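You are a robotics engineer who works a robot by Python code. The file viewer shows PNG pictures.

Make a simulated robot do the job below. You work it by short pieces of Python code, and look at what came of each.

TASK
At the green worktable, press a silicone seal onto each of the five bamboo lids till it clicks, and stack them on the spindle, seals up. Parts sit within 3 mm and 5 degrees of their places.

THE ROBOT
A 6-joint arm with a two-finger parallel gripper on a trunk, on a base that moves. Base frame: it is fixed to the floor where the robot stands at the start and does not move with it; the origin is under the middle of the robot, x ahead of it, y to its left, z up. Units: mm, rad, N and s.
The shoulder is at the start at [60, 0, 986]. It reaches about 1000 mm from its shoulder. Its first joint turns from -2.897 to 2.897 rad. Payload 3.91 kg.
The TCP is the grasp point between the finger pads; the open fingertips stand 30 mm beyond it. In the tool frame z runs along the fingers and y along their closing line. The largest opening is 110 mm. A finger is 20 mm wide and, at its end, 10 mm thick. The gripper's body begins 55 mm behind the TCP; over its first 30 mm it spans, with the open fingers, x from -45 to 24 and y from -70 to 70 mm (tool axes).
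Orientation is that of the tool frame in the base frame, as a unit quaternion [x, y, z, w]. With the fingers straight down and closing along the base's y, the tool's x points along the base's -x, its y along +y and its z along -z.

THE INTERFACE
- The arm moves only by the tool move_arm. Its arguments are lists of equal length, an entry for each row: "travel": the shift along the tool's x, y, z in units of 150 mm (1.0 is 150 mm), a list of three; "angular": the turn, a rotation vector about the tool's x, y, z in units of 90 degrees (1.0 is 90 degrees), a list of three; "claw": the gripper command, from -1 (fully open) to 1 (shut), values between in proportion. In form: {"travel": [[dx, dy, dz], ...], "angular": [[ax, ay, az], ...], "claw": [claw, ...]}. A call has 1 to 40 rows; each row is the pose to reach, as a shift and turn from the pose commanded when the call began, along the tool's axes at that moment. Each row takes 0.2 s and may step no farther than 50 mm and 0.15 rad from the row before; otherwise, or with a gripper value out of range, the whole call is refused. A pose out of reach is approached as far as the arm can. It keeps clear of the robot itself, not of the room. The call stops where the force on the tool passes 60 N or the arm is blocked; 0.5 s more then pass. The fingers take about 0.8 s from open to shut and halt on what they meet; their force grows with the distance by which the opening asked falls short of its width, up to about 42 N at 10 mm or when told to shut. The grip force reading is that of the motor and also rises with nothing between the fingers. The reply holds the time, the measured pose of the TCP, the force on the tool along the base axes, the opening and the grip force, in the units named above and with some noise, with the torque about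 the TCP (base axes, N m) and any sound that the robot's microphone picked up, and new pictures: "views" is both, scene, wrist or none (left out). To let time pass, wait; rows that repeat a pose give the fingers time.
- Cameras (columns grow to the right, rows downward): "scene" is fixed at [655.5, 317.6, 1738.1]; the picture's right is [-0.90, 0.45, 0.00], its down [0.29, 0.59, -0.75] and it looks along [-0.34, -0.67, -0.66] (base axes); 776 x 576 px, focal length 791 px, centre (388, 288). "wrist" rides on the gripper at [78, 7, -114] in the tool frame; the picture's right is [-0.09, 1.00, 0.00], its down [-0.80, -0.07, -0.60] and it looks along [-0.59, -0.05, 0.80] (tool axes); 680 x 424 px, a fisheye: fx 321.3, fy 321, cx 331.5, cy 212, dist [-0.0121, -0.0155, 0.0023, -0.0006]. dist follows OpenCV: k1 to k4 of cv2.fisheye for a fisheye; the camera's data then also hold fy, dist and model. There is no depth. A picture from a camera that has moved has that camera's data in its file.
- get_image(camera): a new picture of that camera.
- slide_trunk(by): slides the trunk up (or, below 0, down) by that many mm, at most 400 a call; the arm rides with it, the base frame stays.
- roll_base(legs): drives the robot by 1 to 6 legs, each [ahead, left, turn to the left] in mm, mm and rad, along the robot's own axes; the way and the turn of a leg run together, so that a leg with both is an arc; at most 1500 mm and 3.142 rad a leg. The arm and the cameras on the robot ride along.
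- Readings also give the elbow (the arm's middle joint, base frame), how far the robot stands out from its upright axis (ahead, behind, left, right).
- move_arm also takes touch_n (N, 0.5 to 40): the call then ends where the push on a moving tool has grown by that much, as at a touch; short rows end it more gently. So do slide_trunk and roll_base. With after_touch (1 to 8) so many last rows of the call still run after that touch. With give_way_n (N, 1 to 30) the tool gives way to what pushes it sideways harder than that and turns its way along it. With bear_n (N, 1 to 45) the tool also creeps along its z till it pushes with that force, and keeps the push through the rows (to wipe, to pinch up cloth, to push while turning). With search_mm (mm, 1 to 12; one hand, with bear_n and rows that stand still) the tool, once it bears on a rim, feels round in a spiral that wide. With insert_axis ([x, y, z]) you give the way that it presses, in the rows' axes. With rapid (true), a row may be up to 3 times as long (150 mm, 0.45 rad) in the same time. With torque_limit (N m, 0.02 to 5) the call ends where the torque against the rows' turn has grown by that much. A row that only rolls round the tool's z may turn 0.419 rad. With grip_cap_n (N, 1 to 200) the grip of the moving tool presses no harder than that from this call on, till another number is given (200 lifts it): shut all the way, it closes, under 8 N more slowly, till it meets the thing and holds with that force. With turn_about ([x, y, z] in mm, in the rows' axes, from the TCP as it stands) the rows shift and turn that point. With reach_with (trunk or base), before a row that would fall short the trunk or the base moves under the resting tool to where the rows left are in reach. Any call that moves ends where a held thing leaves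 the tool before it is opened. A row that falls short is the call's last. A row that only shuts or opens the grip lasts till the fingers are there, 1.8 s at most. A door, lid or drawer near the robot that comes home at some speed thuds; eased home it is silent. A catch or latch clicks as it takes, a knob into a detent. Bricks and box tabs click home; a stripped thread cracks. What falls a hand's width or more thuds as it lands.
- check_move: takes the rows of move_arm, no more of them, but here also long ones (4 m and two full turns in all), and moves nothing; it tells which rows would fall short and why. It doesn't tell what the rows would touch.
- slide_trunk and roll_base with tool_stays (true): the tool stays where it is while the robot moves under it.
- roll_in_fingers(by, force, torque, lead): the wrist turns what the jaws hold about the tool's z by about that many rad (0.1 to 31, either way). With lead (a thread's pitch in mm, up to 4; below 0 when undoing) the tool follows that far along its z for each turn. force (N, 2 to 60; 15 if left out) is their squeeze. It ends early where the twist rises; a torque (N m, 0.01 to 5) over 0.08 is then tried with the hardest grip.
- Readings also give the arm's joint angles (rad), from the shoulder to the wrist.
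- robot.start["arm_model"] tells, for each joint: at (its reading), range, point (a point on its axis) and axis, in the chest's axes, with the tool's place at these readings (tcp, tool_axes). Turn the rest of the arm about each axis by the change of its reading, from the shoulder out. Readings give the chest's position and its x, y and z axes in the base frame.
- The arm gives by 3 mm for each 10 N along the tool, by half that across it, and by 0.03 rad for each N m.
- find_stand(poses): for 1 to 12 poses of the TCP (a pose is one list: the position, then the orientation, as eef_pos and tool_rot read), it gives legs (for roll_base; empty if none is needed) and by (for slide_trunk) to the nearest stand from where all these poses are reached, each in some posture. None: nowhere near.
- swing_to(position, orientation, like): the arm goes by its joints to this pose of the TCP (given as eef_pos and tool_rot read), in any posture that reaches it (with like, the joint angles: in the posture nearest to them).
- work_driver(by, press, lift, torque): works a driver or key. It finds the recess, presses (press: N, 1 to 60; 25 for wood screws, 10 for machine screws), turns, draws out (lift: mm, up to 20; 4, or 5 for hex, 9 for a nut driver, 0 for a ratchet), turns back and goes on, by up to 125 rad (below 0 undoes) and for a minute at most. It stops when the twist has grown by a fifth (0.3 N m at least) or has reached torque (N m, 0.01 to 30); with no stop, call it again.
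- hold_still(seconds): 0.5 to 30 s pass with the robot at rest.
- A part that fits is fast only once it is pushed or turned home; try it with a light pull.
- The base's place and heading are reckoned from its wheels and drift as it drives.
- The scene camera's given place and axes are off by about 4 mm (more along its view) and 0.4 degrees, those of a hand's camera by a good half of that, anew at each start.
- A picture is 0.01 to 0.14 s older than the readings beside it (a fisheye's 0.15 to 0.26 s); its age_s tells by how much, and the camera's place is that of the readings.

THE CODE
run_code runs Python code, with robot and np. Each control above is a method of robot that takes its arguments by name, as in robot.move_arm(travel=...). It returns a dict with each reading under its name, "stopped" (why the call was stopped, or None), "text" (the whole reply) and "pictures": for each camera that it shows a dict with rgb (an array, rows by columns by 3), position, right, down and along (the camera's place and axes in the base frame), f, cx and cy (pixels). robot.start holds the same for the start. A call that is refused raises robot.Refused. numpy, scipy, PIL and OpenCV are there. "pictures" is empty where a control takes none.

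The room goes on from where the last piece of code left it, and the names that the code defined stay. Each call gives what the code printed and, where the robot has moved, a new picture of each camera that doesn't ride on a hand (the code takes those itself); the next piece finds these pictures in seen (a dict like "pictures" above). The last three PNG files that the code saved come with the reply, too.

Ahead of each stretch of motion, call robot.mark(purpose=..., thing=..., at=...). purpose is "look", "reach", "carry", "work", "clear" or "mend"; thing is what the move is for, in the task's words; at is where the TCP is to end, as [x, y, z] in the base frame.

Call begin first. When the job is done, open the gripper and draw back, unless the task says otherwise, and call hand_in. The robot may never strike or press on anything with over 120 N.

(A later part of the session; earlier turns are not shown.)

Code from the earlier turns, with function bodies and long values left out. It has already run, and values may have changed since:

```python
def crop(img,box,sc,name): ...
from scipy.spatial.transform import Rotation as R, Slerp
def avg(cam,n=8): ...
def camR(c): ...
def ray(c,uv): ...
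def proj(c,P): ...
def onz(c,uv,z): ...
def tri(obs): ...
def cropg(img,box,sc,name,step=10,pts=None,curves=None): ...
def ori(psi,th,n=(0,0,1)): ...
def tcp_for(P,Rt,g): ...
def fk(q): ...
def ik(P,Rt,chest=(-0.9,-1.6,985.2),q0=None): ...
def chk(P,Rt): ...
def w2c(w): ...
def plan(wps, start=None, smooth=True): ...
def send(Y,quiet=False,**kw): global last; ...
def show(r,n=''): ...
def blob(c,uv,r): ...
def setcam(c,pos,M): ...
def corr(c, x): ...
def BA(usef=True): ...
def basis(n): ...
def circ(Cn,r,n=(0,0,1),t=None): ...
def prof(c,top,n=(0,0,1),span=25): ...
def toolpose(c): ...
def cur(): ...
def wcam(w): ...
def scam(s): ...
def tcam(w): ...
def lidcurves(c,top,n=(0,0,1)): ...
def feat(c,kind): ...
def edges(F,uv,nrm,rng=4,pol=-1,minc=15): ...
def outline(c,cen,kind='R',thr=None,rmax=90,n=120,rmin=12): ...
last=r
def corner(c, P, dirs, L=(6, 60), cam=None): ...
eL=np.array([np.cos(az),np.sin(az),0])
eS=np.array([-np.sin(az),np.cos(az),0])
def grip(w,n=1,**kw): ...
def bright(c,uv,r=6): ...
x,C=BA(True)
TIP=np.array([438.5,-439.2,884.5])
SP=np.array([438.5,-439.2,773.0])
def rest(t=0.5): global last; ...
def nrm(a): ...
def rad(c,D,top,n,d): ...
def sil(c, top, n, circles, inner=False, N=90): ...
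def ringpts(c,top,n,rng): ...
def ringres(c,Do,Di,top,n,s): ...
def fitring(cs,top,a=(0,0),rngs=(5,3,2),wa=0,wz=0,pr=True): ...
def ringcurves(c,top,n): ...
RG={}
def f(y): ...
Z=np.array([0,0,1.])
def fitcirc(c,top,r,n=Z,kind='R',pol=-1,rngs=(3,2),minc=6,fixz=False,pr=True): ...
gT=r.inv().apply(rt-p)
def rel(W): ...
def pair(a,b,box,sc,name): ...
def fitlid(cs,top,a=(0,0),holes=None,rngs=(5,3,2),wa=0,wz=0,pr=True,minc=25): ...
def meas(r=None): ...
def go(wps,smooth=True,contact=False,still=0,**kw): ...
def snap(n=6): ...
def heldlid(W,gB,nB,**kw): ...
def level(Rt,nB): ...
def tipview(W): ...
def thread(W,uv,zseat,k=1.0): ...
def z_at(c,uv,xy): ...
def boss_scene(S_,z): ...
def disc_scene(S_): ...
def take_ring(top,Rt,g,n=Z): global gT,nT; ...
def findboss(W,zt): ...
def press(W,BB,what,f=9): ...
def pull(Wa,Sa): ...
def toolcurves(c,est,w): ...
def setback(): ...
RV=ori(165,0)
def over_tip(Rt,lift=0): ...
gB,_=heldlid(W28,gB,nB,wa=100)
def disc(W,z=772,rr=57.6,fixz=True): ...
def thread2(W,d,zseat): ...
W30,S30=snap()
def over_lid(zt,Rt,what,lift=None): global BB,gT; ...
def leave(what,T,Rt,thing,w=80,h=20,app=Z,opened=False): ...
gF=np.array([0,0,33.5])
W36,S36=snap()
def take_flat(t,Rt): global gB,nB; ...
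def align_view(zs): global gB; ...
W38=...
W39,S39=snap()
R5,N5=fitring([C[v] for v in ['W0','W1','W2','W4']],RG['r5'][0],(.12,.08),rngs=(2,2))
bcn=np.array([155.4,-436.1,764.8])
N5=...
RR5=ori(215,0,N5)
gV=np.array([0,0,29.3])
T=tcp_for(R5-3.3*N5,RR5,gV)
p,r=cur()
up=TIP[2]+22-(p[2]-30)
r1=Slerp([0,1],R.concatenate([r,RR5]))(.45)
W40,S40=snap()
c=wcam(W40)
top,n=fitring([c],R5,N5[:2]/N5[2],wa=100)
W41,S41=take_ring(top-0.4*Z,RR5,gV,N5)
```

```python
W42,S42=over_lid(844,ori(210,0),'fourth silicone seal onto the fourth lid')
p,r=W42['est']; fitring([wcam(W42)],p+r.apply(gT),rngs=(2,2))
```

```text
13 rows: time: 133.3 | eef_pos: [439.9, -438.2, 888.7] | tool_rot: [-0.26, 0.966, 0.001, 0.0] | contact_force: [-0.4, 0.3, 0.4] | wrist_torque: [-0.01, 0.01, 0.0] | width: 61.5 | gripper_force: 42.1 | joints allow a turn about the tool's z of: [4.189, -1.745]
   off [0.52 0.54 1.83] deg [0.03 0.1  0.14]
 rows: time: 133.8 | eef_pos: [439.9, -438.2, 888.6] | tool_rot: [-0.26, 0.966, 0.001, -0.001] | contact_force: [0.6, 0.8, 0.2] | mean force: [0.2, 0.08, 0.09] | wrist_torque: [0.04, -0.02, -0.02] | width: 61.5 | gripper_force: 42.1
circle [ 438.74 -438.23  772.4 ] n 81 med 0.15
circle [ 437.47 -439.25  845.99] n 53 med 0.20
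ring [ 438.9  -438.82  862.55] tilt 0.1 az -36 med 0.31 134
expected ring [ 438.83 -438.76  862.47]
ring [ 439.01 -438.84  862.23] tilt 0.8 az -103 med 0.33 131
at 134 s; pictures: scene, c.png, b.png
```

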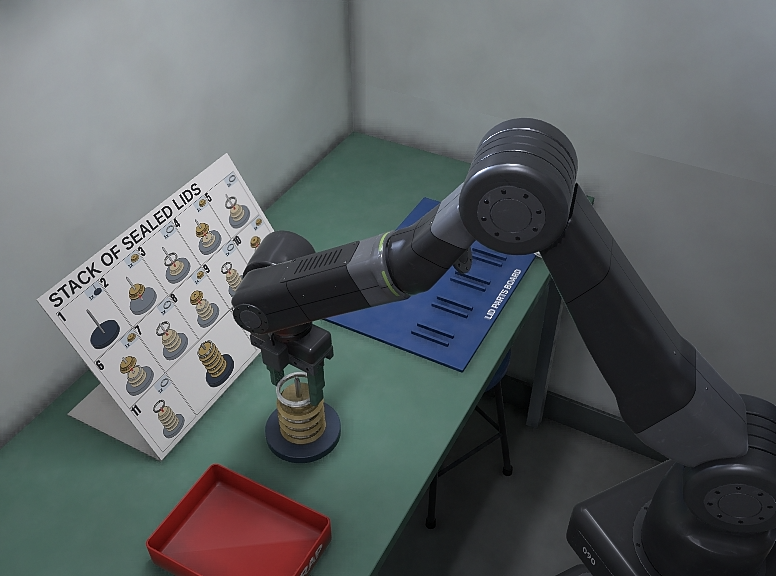

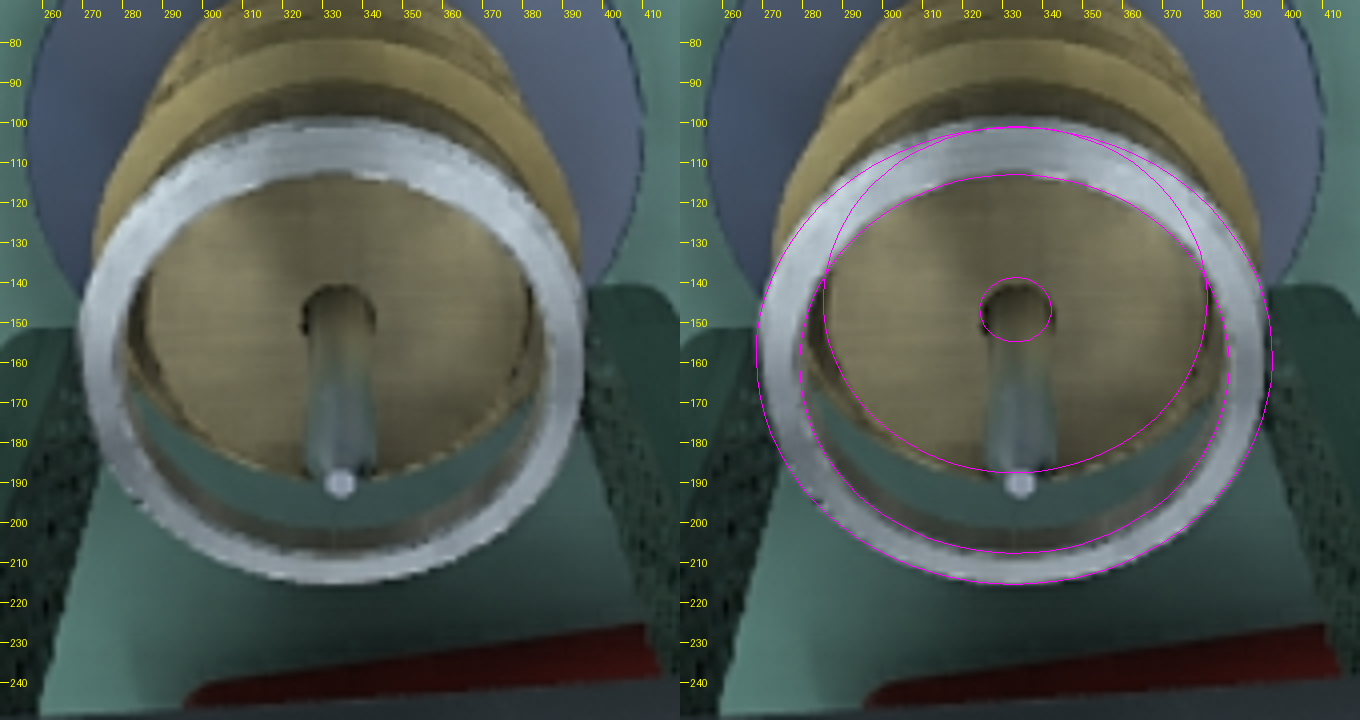

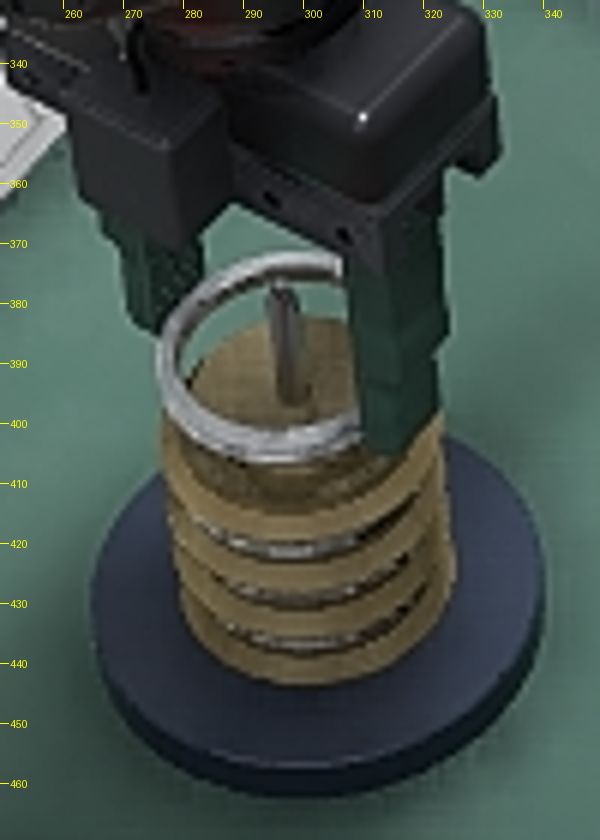

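```python
c=wcam(W42); cs=scam(S42)
print('hole',onz(c,(334,148.5),844.5),'tip',onz(c,(334.6,190.2),885),'tip tri',tri([(c,(334.6,190.2)),(cs,(296,376.7))]))
rt,_=fitring([c,cs],p+r.apply(gT),rngs=(2,2),wa=100)
print('rim',fitcirc(c,[438.7,-438.3,830.5],35,rngs=(3,2),fixz=True,minc=10))
BB=np.array([438.6,-438.4,843.0])
cropg(W42['rgb'],(250,60,420,230),6,'a.png',curves=lidcurves(c,BB+1.5*Z))
cropg(S42['rgb'],(265,360,335,425),13,'b.png',curves=ringcurves(cs,rt,Z)[:2]+[proj(cs,[SP,TIP])])
```

```text
hole [[ 438.72 -438.28  844.5 ]] tip [[ 439.3  -438.07  885.  ]] tip tri (array([ 438.72, -438.28,  885.88]), [array([ 0.2, -0.1]), array([-0.1, -0. ])])
ring [ 439.   -438.76  862.27] tilt 0.0 az -137 med 0.26 257
circle [ 438.76 -438.23  830.5 ] n 80 med 0.16
rim [ 438.76 -438.23  830.5 ]
at 134 s; pictures: a.png, b.png
```

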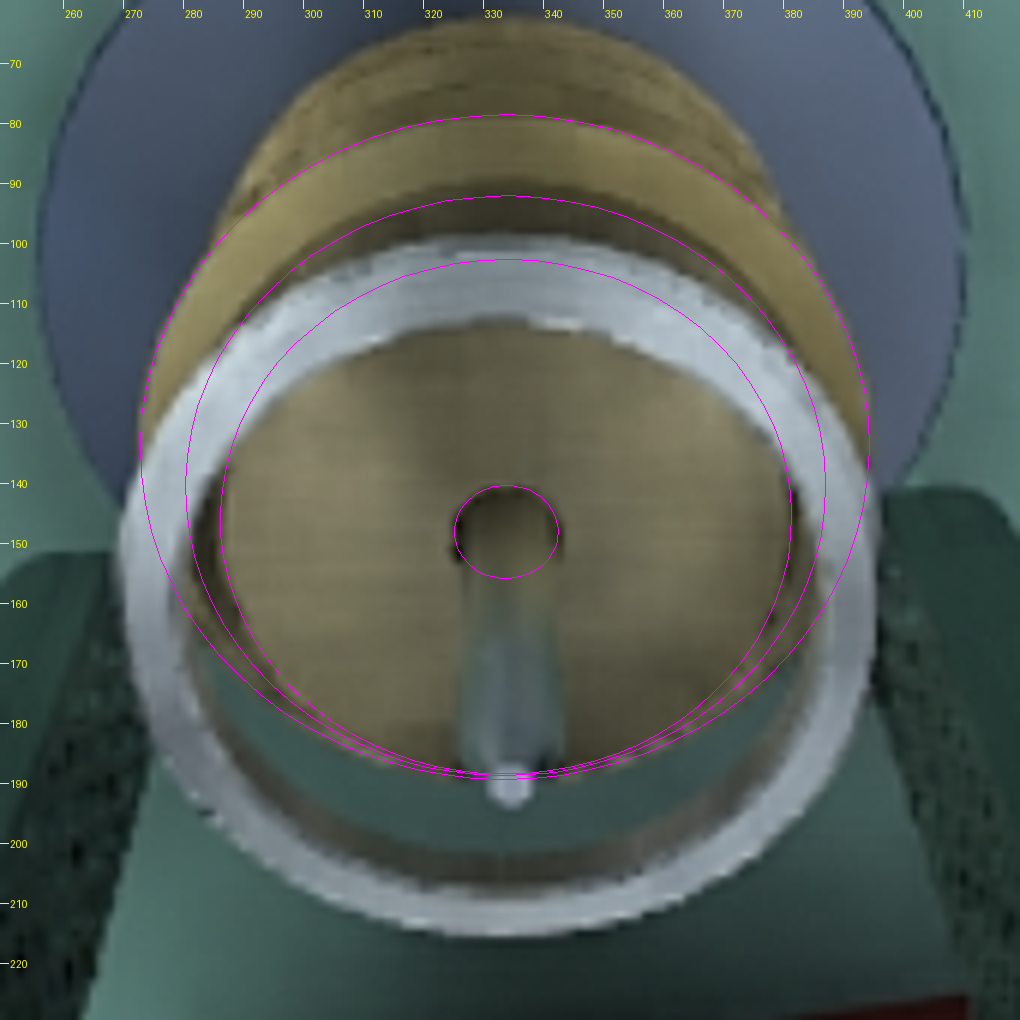

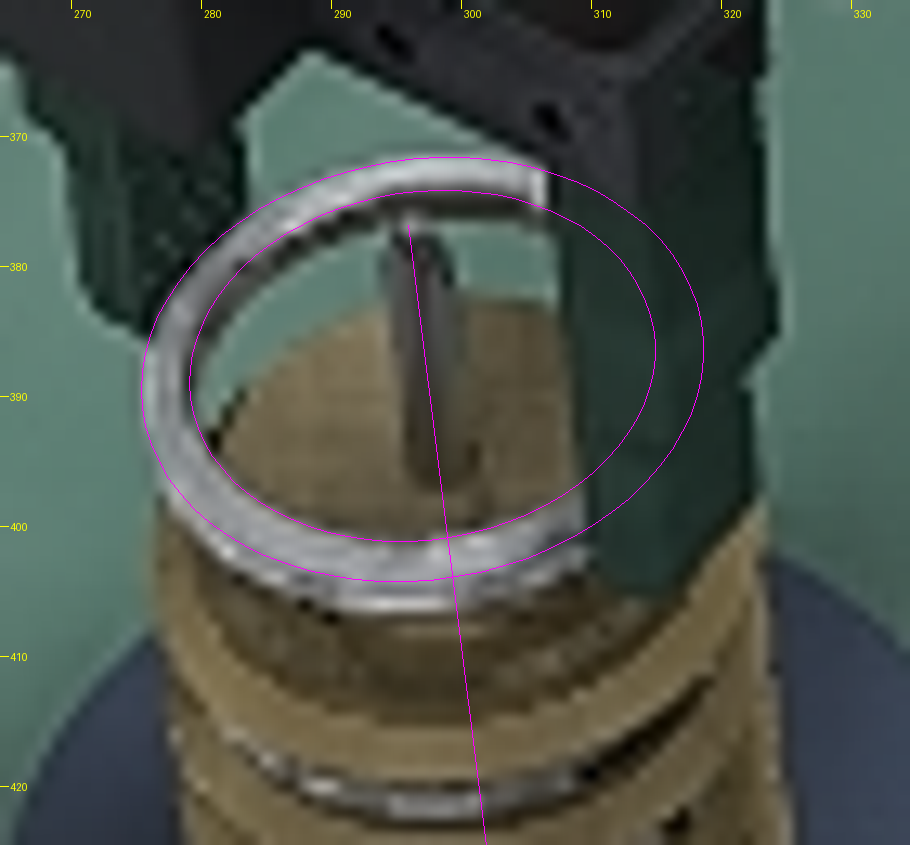

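```python
BB=np.array([438.4,-438.5,843.3])
W43,S43=press(W42,BB,'press fourth silicone seal onto its lid',f=9)
pair(W42,W43,(250,60,420,250),4,'a.png')
if last.get('heard')=='snap':
    W44,S44=pull(W43,S43); pair(W43,W44,(250,60,420,250),4,'a.png')
```

```text
9 rows: time: 135.8 | eef_pos: [439.0, -439.2, 877.8] | tool_rot: [-0.26, 0.966, 0.004, 0.0] | contact_force: [0.5, 0.6, 0.7] | wrist_torque: [0.05, -0.03, -0.01] | width: 61.5 | gripper_force: 41.5 | joints allow a turn about the tool's z of: [4.189, -1.745] | stopped in row 7: the force on the tool changed by as much as was asked; the commanded pose now lies on the row's line, as far along as the tool got
   off [ 0.51 -1.7  11.74] deg [0.48 0.13 0.1 ]
boss [ 439.36 -439.6   849.36] ring [ 438.79 -439.88  851.15] ring-boss [-0.57 -0.27  1.79]
at 136 s; pictures: scene, a.png
```

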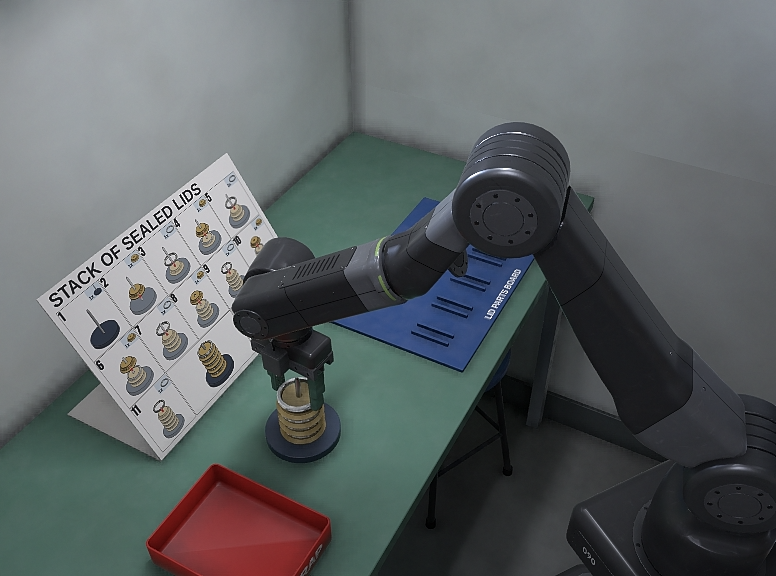

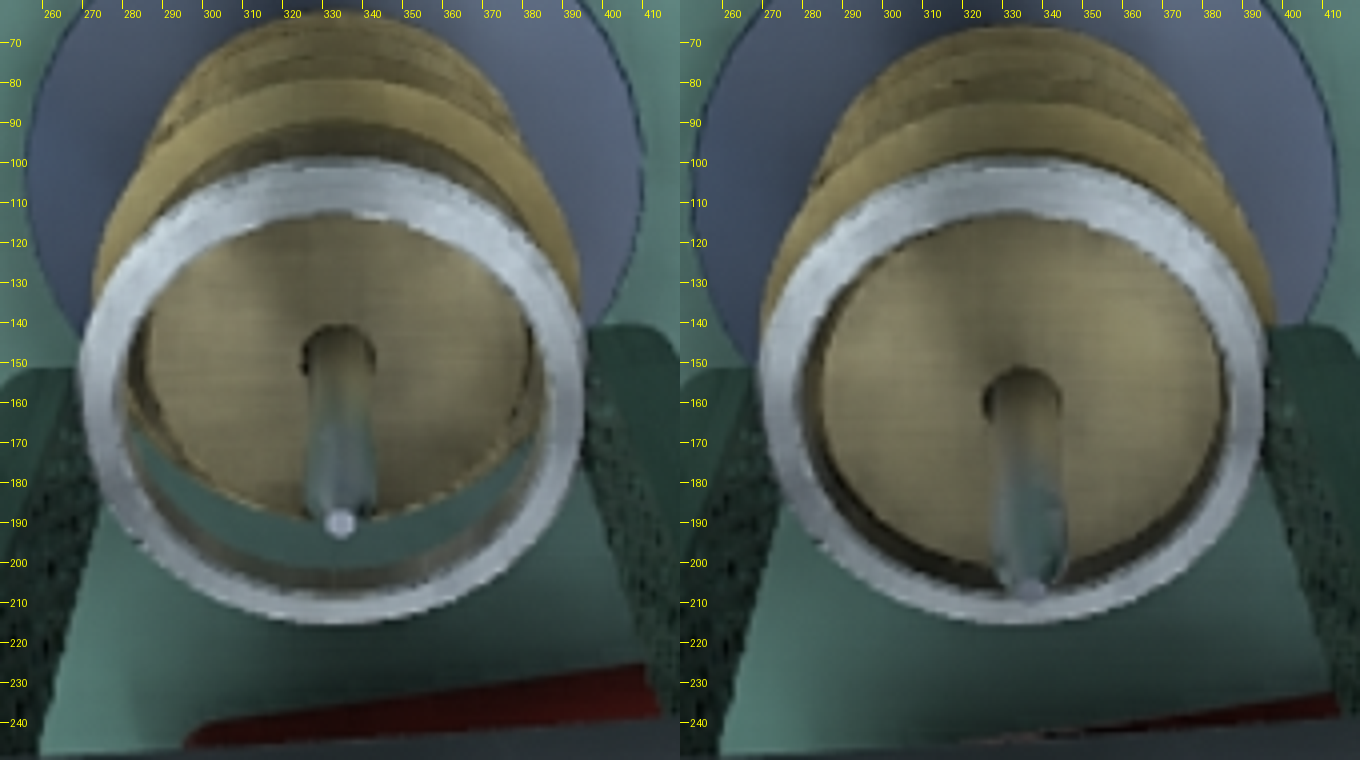

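```python
c=wcam(W43); p,r=W43['est']; rt=p+r.apply(gT)
D=disc(W43,772.4); rim=fitcirc(c,[D[0],D[1],830.5],35,rngs=(3,2),fixz=True,minc=10)
h=onz(c,(335.2,159.6),844.7)[0]; print('ring',rt,'hole',h,'tip',onz(c,(337,207),885.9))
cropg(W43['rgb'],(260,80,410,230),7,'a.png',curves=[proj(c,circ(h,25.4)),proj(c,circ(h,4.8))])
cropg(W43['rgb'],(260,80,410,230),7,'c.png')
cropg(S43['rgb'],(265,360,335,425),12,'b.png')
```

```text
circle [ 439.07 -438.56  772.4 ] n 77 med 0.16
circle [ 439.12 -438.95  830.5 ] n 74 med 0.14
ring [ 438.92 -439.99  851.04] hole [ 439.17 -438.63  844.7 ] tip [[ 438.9  -438.79  885.9 ]]
at 136 s; pictures: a.png, c.png, b.png
```

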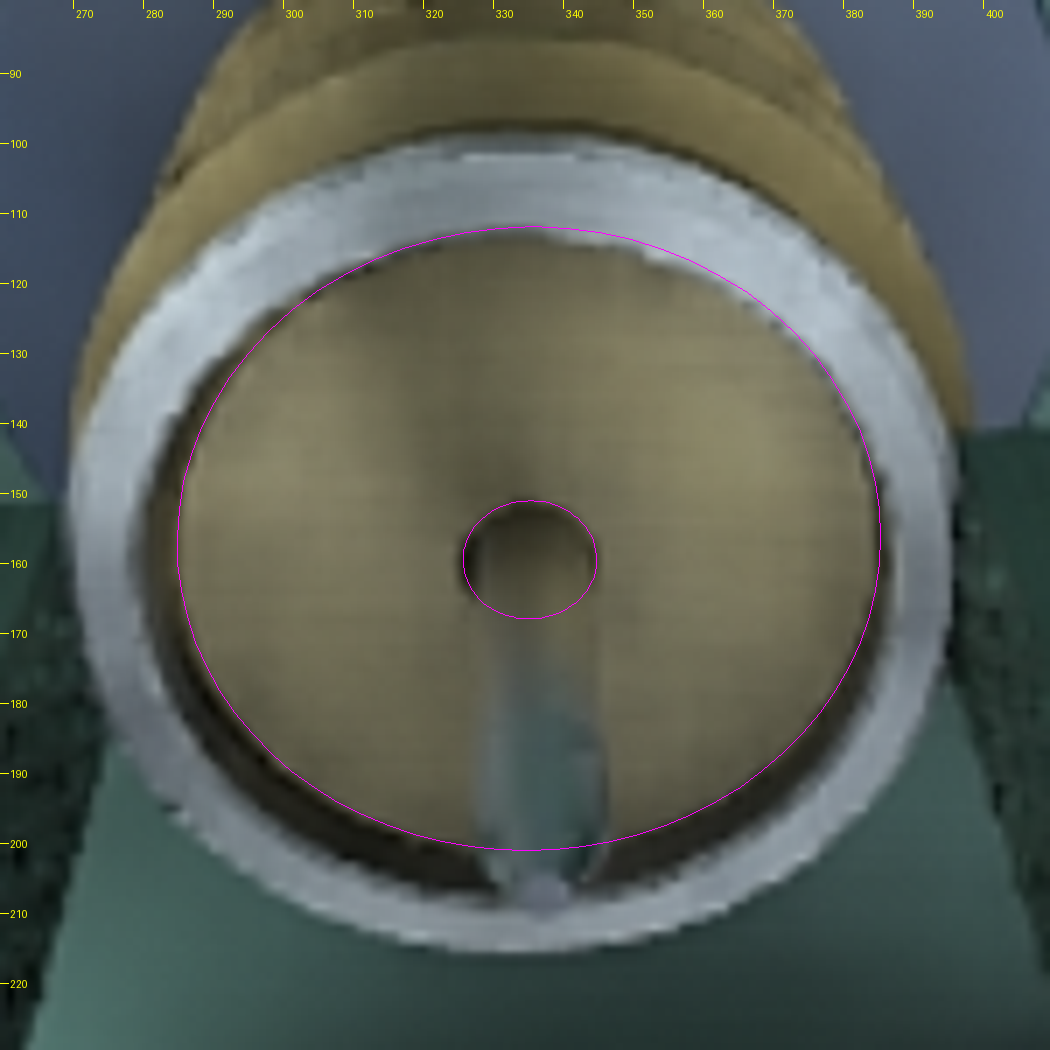

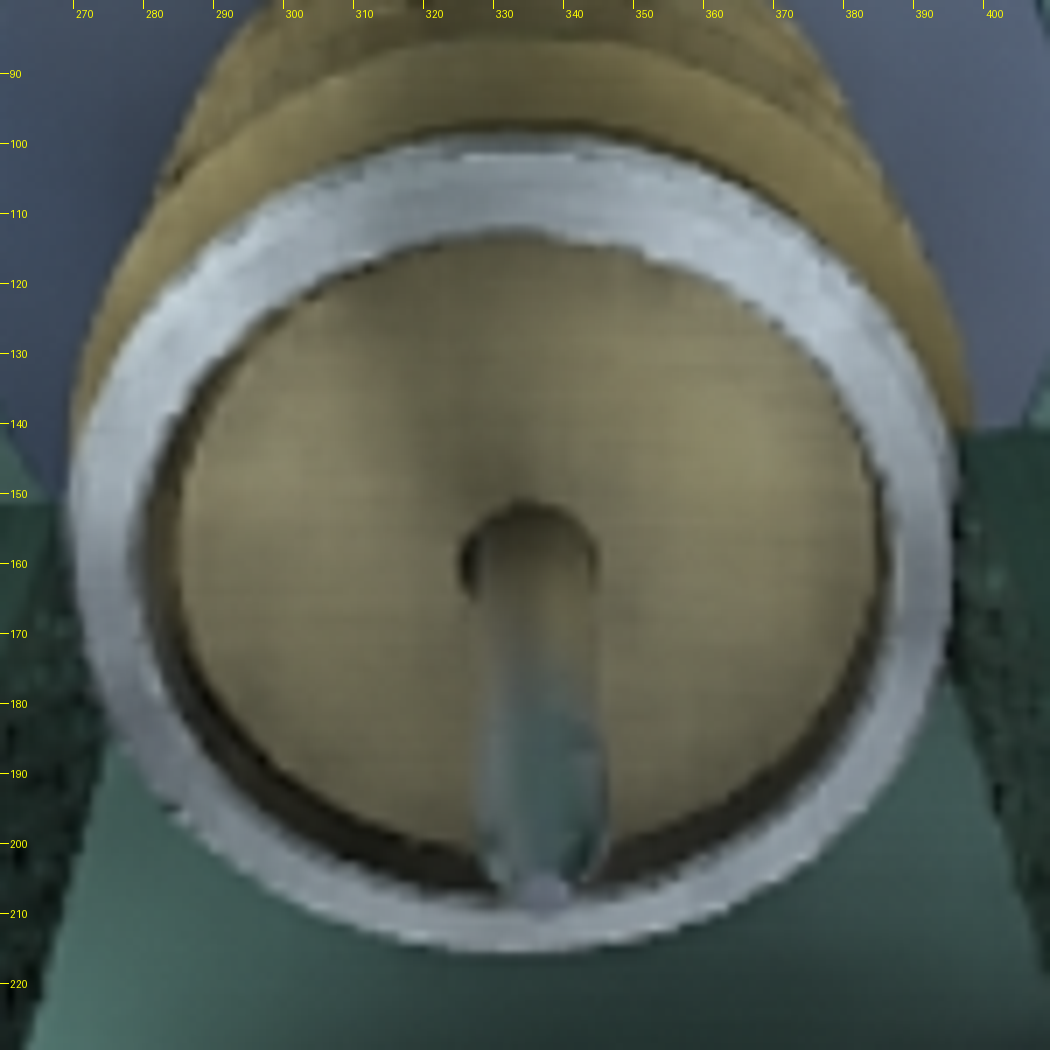

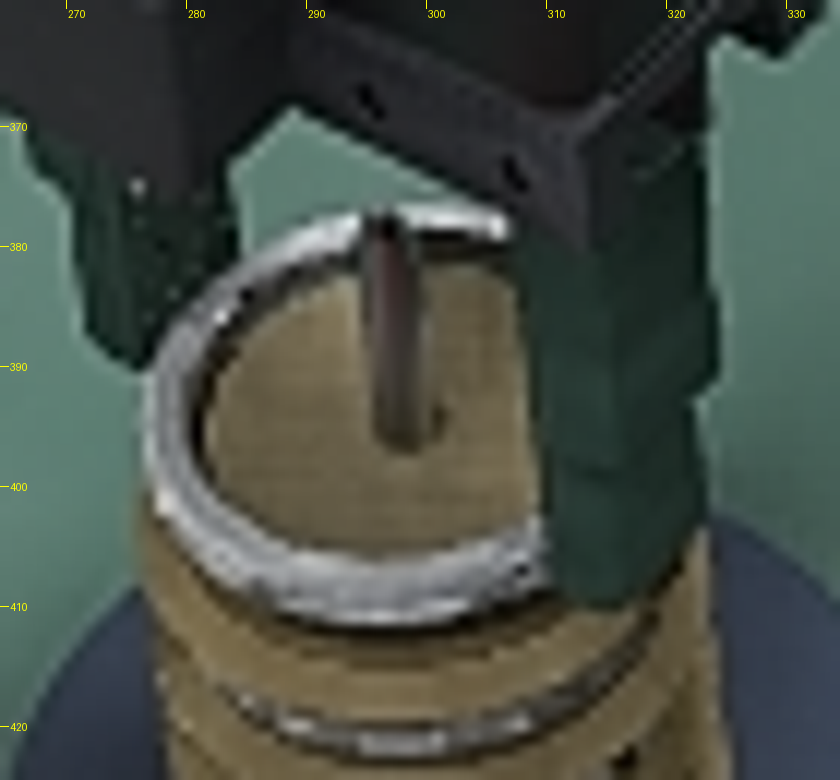

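```python
p,r=cur(); d=np.array([.1,1.3,0])
robot.mark(purpose='work',thing='centre the fourth silicone seal and press it home',at=(p+d-5*Z).tolist())
go([(p+d+.3*Z,r,None,1),(p+d-11*Z,r,None,2)],touch_n=9,smooth=False,contact=True)
W43b,S43b=snap(); p,r=W43b['est']; print('ring',p+r.apply(gT))
pair(W43,W43b,(250,60,420,250),4,'a.png')
if last.get('heard')=='snap':
    W44,S44=pull(W43b,S43b); pair(W43b,W44,(250,60,420,250),4,'a.png')
```

```text
7 rows: time: 137.7 | eef_pos: [440.2, -438.5, 873.4] | tool_rot: [-0.259, 0.966, -0.001, 0.002] | contact_force: [0.0, -0.9, 0.2] | wrist_torque: [-0.07, -0.01, -0.01] | width: 61.5 | gripper_force: 42.0 | joints allow a turn about the tool's z of: [4.189, -1.745] | heard: snap | stopped in row 7: the force on the tool changed by as much as was asked; the commanded pose now lies on the row's line, as far along as the tool got
   off [0.21 0.37 6.93] deg [-0.06 -0.27  0.05]
ring [ 439.41 -438.57  846.97]
3 rows: time: 138.4 | eef_pos: [439.5, -437.0, 876.5] | tool_rot: [-0.259, 0.966, -0.001, 0.002] | contact_force: [0.5, -0.1, -1.4] | wrist_torque: [-0.01, 0.03, -0.04] | width: 61.5 | gripper_force: 42.3 | joints allow a turn about the tool's z of: [4.189, -1.745]
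   off [-0.43  0.66 -1.82] deg [-0.09 -0.3   0.06]
boss [ 440.43 -438.07  845.09] ring [ 439.14 -438.65  847.49] ring-boss [-1.29 -0.57  2.4 ]
boss [ 440.45 -438.09  850.11] ring [ 439.14 -438.67  852.54] ring-boss [-1.32 -0.59  2.43]
at 138 s; pictures: scene, c.png, a.png
```

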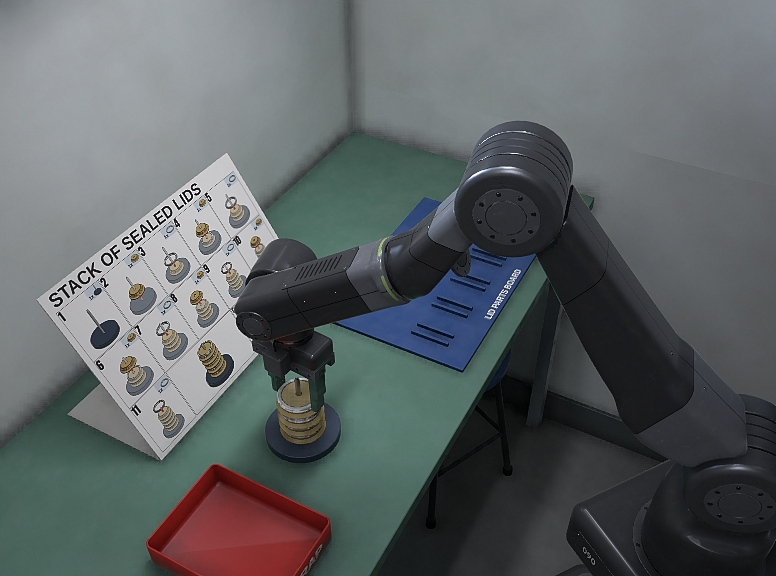

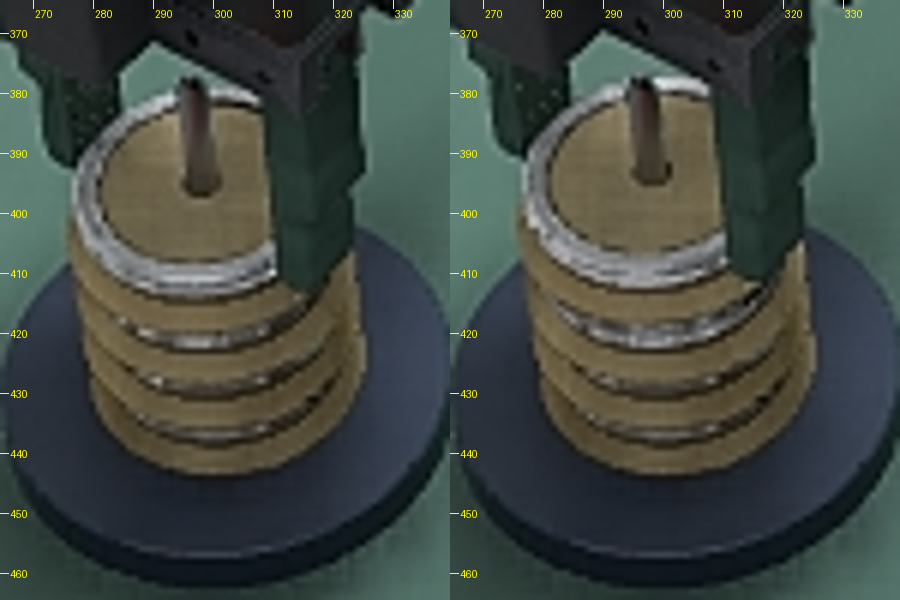

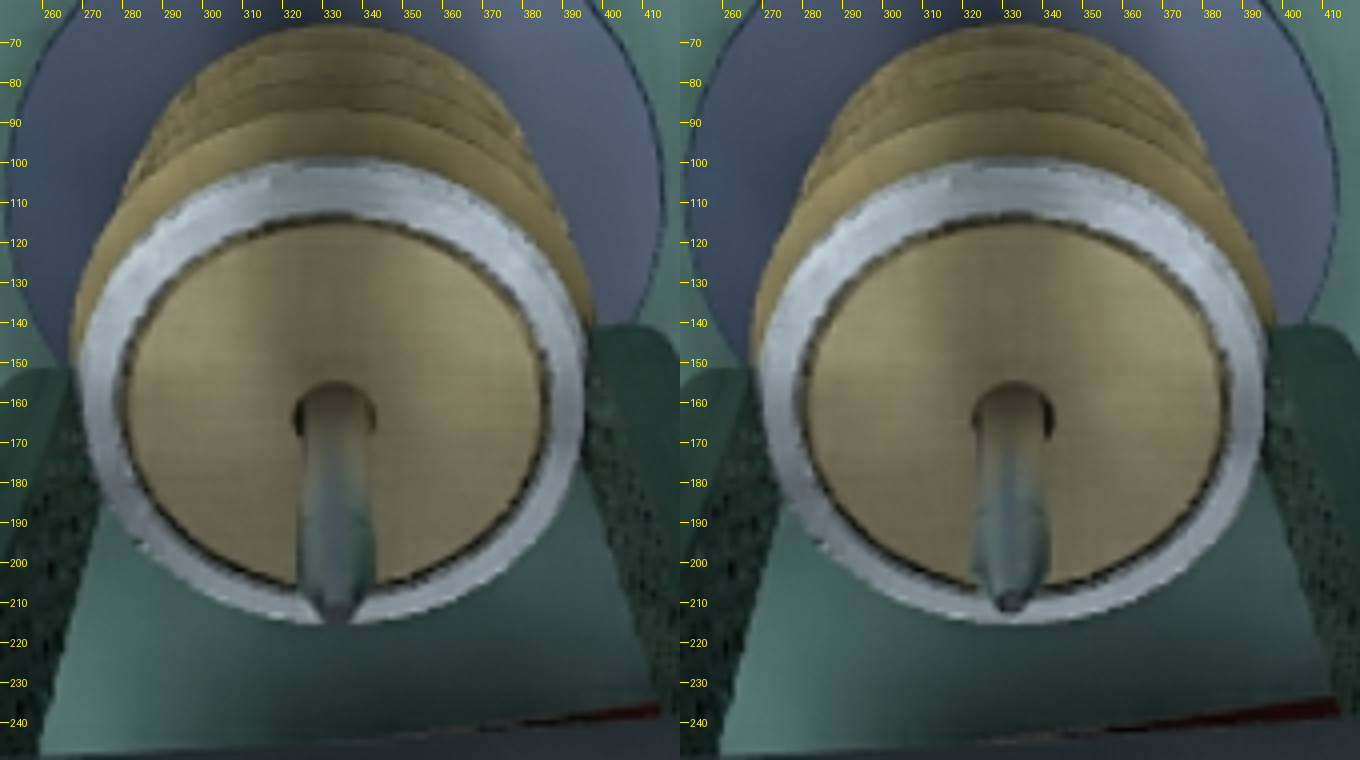

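```python
L5=np.array([10.8,-782.8,782.6])
for psi,th in [(165,0),(95,0),(95,-5),(95,-8),(115,-8),(115,-10)]:
    Rt=ori(psi,th); T=tcp_for(L5-18*Z,Rt,(4 if th else 0,0,34))
    print(psi,th,[ (np.round(ik(T+h*Z,Rt)[0][2],2),round(ik(T+h*Z,Rt)[1],1)) for h in (0,25,60)],chk(T,Rt)[:60],'|',chk(T+60*Z,Rt)[:60])
```

```text
165 0 [(np.float64(0.13), np.float64(0.0)), (np.float64(0.12), np.float64(0.0)), (np.float64(0.08), np.float64(0.0))] every row is in reach | every row is in reach
95 0 [(np.float64(0.13), np.float64(0.0)), (np.float64(0.12), np.float64(0.0)), (np.float64(0.08), np.float64(0.0))] every row is in reach | every row is in reach
95 -5 [(np.float64(0.31), np.float64(0.0)), (np.float64(0.3), np.float64(0.0)), (np.float64(0.28), np.float64(0.0))] every row is in reach | every row is in reach
95 -8 [(np.float64(0.41), np.float64(0.0)), (np.float64(0.41), np.float64(0.0)), (np.float64(0.39), np.float64(0.0))] every row is in reach | every row is in reach
115 -8 [(np.float64(0.38), np.float64(0.0)), (np.float64(0.37), np.float64(0.0)), (np.float64(0.35), np.float64(0.0))] every row is in reach | every row is in reach
115 -10 [(np.float64(0.44), np.float64(0.0)), (np.float64(0.43), np.float64(0.0)), (np.float64(0.41), np.float64(0.0))] every row is in reach | every row is in reach
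at 138 s; pictures: scene
```

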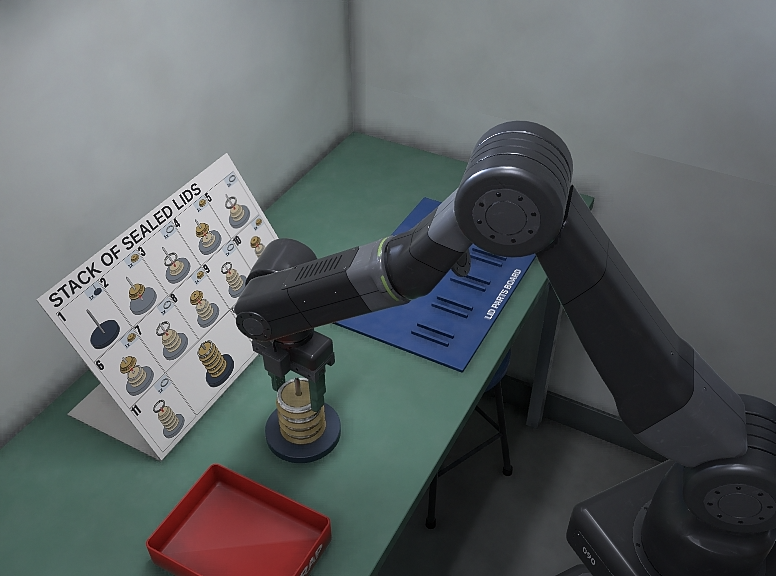

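```python
p,r=cur(); go([(p-4.5*Z,r,None,2.5)],smooth=False,contact=True)
T=tcp_for(L5-18*Z,RV,gF)
p,r=cur(); up=TIP[2]+22-(p[2]-30)
robot.mark(purpose='clear',thing='fourth sealed lid',at=(p+up*Z).tolist()); grip(84)
robot.mark(purpose='reach',thing='fifth bamboo lid',at=T.tolist())
r1=Slerp([0,1],R.concatenate([r,RV]))(.2)
go([(p+up*Z,r,None,28),(p+(T-p)*[.2,.2,0]+up*Z,r1,88,40),(T+[15,18,60],RV,88,45),(T+[0,0,38],RV,88,22),(T+22*Z,RV,88,16)],still=2)
W45,S45=snap(); c=wcam(W45)
t,n=fitlid([c],L5,(0,0),[blob(W45,proj(c,L5)[0],13)],wa=100,minc=8); print(last['joint angles'])
cropg(W45['rgb'],(100,0,580,250),2,'a.png',curves=lidcurves(c,t,n),step=20)
pair(S40,S45,(265,360,340,465),7,'b.png')
```

```text
2 rows: time: 139.1 | eef_pos: [439.5, -437.2, 873.3] | tool_rot: [-0.259, 0.966, 0.0, 0.002] | contact_force: [0.4, 0.1, -0.8] | wrist_torque: [-0.03, -0.03, -0.02] | width: 61.5 | gripper_force: 42.2 | joints allow a turn about the tool's z of: [4.189, -1.745]
   off [-0.54  0.63 -1.24] deg [ 0.02 -0.25  0.03]
1 rows: time: 139.9 | eef_pos: [438.6, -438.3, 873.7] | tool_rot: [-0.259, 0.966, 0.0, 0.002] | contact_force: [0.6, 1.0, 0.7] | mean force: [0.04, 0.19, -0.61] | wrist_torque: [-0.01, -0.02, -0.05] | width: 84.6 | gripper_force: 0.1 | joints allow a turn about the tool's z of: [4.189, -1.745]
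21 rows: time: 145.1 | eef_pos: [7.7, -781.4, 817.8] | tool_rot: [0.133, 0.991, 0.001, 0.003] | contact_force: [-0.2, 0.0, 0.6] | mean force: [0.3, -0.08, 0.13] | wrist_torque: [-0.04, -0.01, 0.02] | width: 87.6 | gripper_force: 0.0 | joints allow a turn about the tool's z of: [4.189, -1.571]
   off [-2.61  0.9  -2.5 ] deg [ 0.   -0.28 -0.18]
lid [  11.88 -782.31  783.08] tilt 0.0 az 129 med 0.20 91
[1.553, 1.443, 0.0, 0.169, 0.003, 1.527, -1.29]
at 145 s; pictures: scene, a.png, b.png
```

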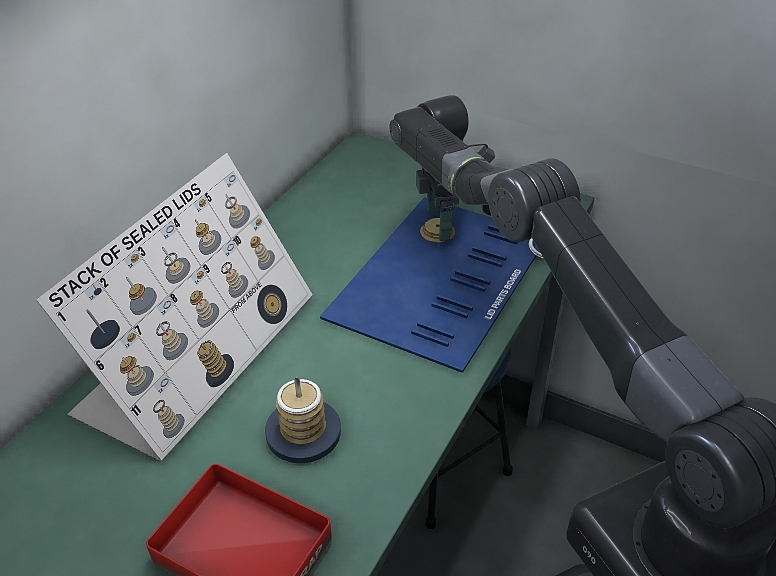

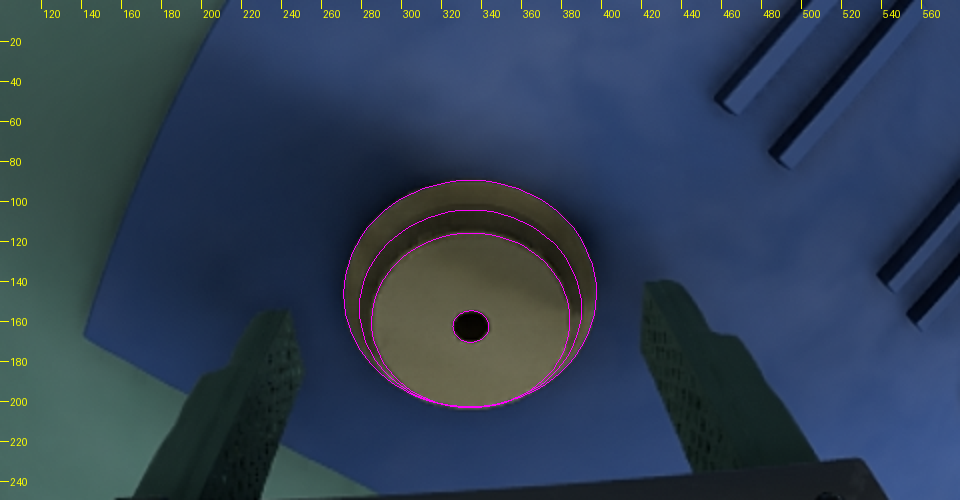

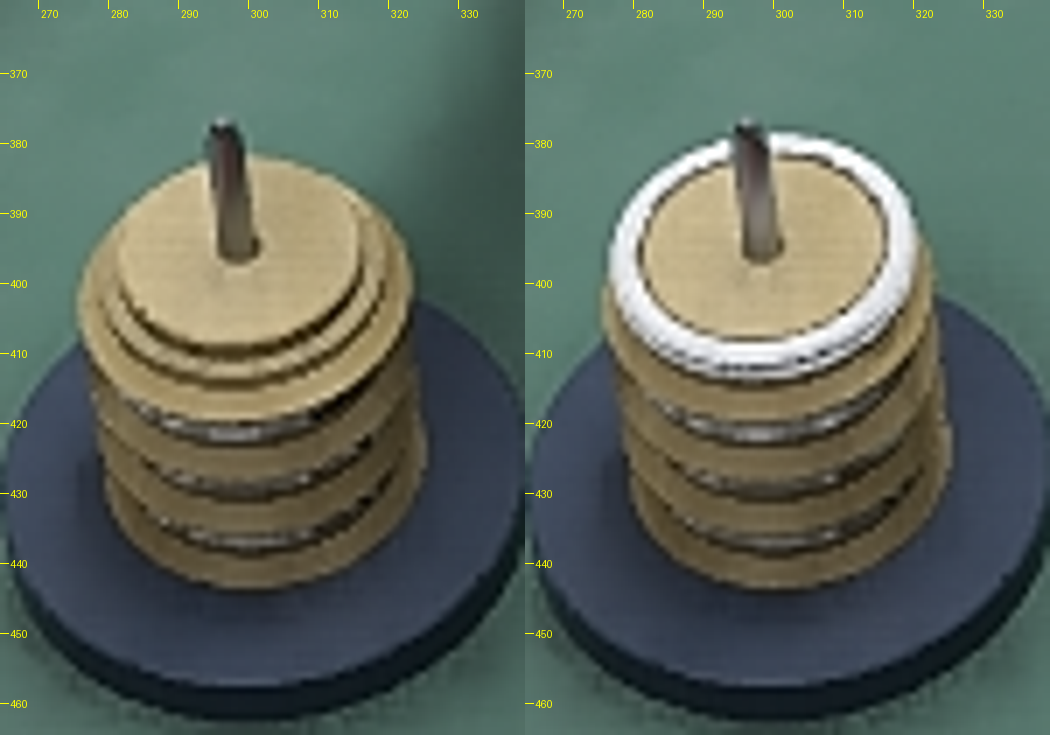

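```python
o=take_flat(np.array([11.3,-782.3,782.9]),RV)
if o and 66<last['width']<70:
    robot.mark(purpose='carry',thing='fifth bamboo lid onto the spindle',at=tcp_for(SP+73*Z,RV,gB).tolist())
    TIP[2]=885.6
    over_tip(RV,np.array([3,5,28.]))
    W47,S47,d=align_view(844.5)
```

```text
8 rows: time: 147.2 | eef_pos: [13.1, -783.4, 797.8] | tool_rot: [0.133, 0.991, 0.001, 0.003] | contact_force: [0.4, 0.4, -0.1] | wrist_torque: [-0.03, 0.05, -0.01] | width: 81.4 | gripper_force: 0.0 | joints allow a turn about the tool's z of: [4.189, -1.571] | stopped in row 8: the force on the tool changed by as much as was asked; the commanded pose now lies on the row's line, as far along as the tool got
   off [ 2.14 -1.01  3.7 ] deg [ 0.12 -0.29 -0.21]
tips [  13.61 -783.24  764.6 ]
1 rows: time: 148.2 | eef_pos: [12.7, -781.9, 799.0] | tool_rot: [0.133, 0.991, 0.002, 0.003] | contact_force: [0.0, -0.6, 1.9] | mean force: [0.06, -0.01, 0.41] | wrist_torque: [0.03, 0.02, -0.02] | width: 69.2 | gripper_force: 27.0 | joints allow a turn about the tool's z of: [4.189, -1.571]
lid [  11.42 -782.76  782.13] tilt 1.5 az -180 med 0.29 81
held [ 1.84 -0.05 32.95] [ 0.02 -0.   -1.  ] hole [333.04 172.61]
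lid [  11.56 -782.77  782.32] tilt 0.0 az -179 med 0.33 80
held [ 2.13 -0.15 32.77] [-0.01  0.01 -1.  ] hole [333.04 172.61]
20 rows: time: 153.1 | eef_pos: [439.1, -437.6, 927.2] | tool_rot: [0.133, 0.991, 0.0, 0.001] | contact_force: [-0.9, 0.6, -1.1] | wrist_torque: [-0.01, 0.0, -0.01] | width: 69.2 | gripper_force: 27.0 | joints allow a turn about the tool's z of: [3.491, -2.443]
   off [-1.15  0.6   0.46] deg [ 0.04 -0.1  -0.23]
 rows: time: 153.6 | eef_pos: [439.1, -437.5, 927.2] | tool_rot: [0.133, 0.991, -0.001, 0.001] | contact_force: [-0.2, -0.4, -0.6] | mean force: [0.0, 0.03, -0.25] | wrist_torque: [-0.04, 0.01, 0.04] | width: 69.2 | gripper_force: 27.2
lid [ 438.22 -438.93  910.36] tilt 2.4 az -40 med 0.19 48
held [ 2.15  0.1  33.36] [-0.04 -0.02 -1.  ] hole [332.91 173.57]
lid [ 438.04 -438.81  910.59] tilt 0.4 az 36 med 0.58 45
held [ 1.79 -0.21 33.15] [-0.01  0.01 -1.  ] hole [332.91 173.57]
circle [ 439.5  -439.45  772.4 ] n 74 med 0.20
lid bottom [ 437.94 -438.88  893.59] shift [   1.55   -0.57 -121.19]
at 154 s; pictures: scene, c.png, a.png, b.png
```

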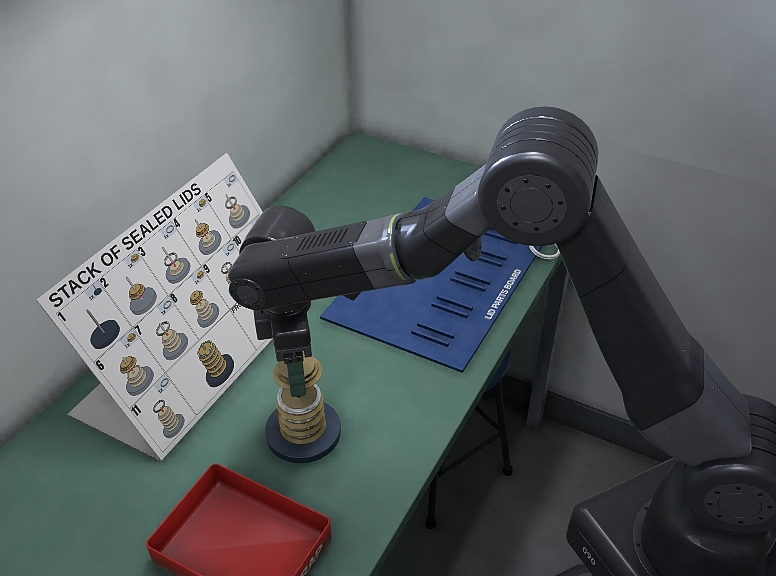

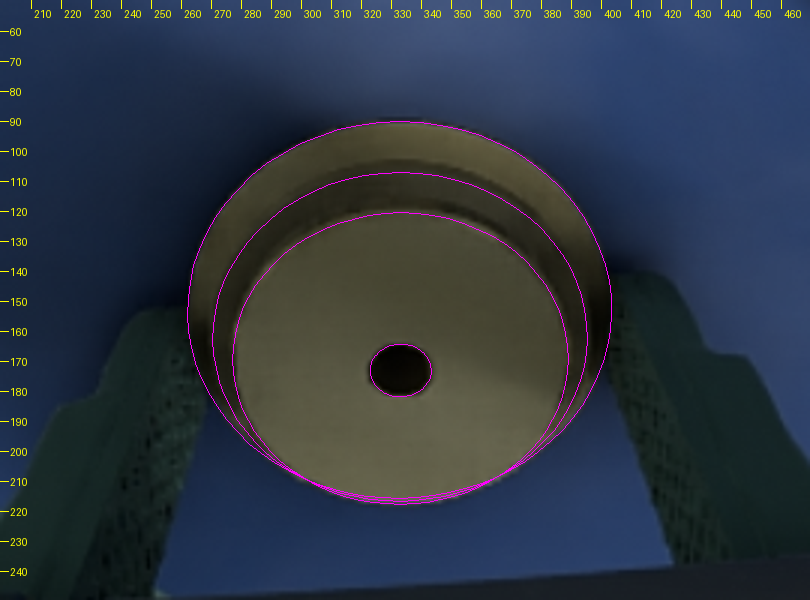

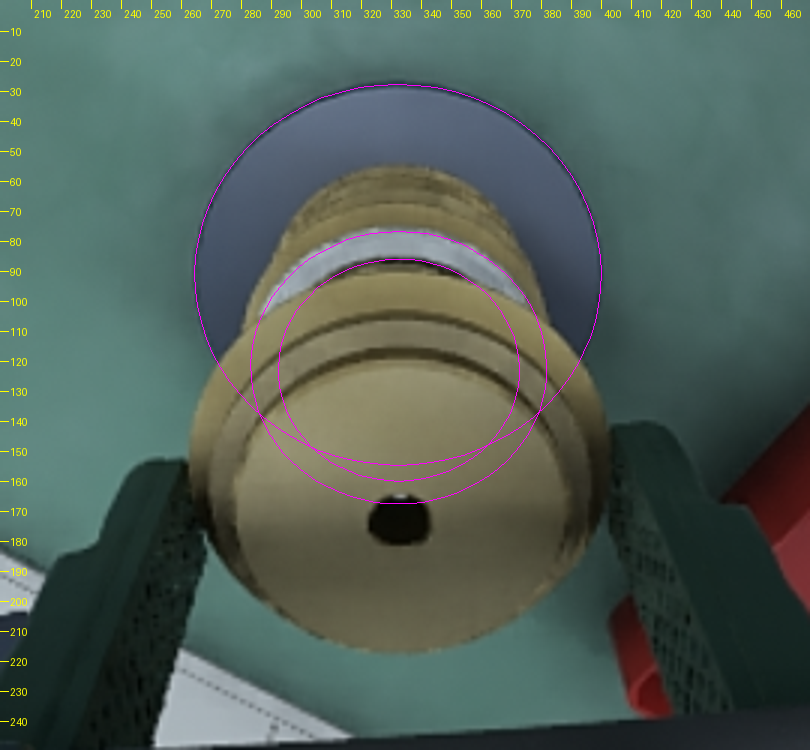

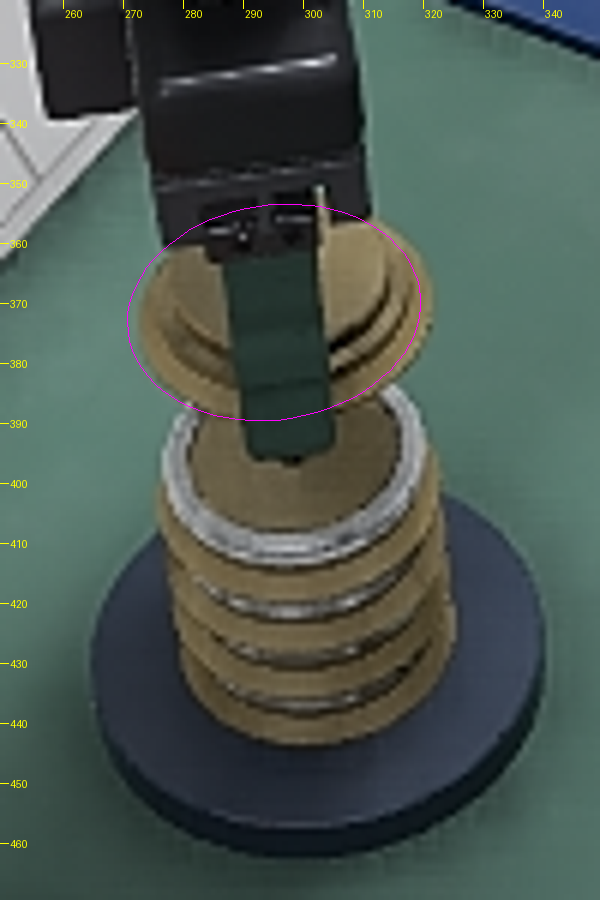

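```python
thread2(W47,(2.0,-.7),846)
W48,S48=snap()
cropg(W48['rgb'],(200,30,470,260),3,'a.png')
pair(S45,S48,(265,355,340,465),6,'b.png')
R1,N1=fitring([scam(S45),C['W0'],wcam(W30)],RG['r1'][0],RG['r1'][1][:2],rngs=(2,2))
fitring([scam(S45)],R1,N1[:2],rngs=(2,2),wz=1)
bcf=np.array([-25.06,-903.5,765]); print('beyond long edge',(R1-bcn)@eS,'inside the end',(R1-bcf)@eL)
cs=scam(S45); cor=bcn+((bcf-bcn)@eL)*eL; print('corner',cor,'table edge',(onz(cs,[(593,200),(372,572)],757)-bcn)@eS)
cropg(S45['rgb'],(510,215,585,280),13,'c.png',curves=ringcurves(cs,R1,N1)[:2]+[proj(cs,[cor+80*eL,cor,cor-60*eS])])
```

```text
14 rows: time: 157.1 | eef_pos: [442.1, -440.4, 879.4] | tool_rot: [0.133, 0.991, 0.0, 0.001] | contact_force: [-0.1, 0.7, 0.3] | wrist_torque: [-0.01, -0.01, 0.0] | width: 69.2 | gripper_force: 26.6 | joints allow a turn about the tool's z of: [3.491, -2.443] | stopped in row 14: the force on the tool changed by as much as was asked; the commanded pose now lies on the row's line, as far along as the tool got
   off [ 0.31 -0.76  4.36] deg [ 0.07 -0.08 -0.18]
lid bottom [ 440.26 -440.28  846.36]
ring [-152.29 -642.    775.49] tilt 14.8 az 92 med 0.18 135
ring [-150.03 -639.05  775.49] tilt 12.8 az 122 med 0.14 67
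beyond long edge 6.528652055502675 inside the end 44.76472430055195
corner [-185.32 -672.91  764.8 ] table edge [37.31 45.74]
at 157 s; pictures: scene, a.png, b.png, c.png
```

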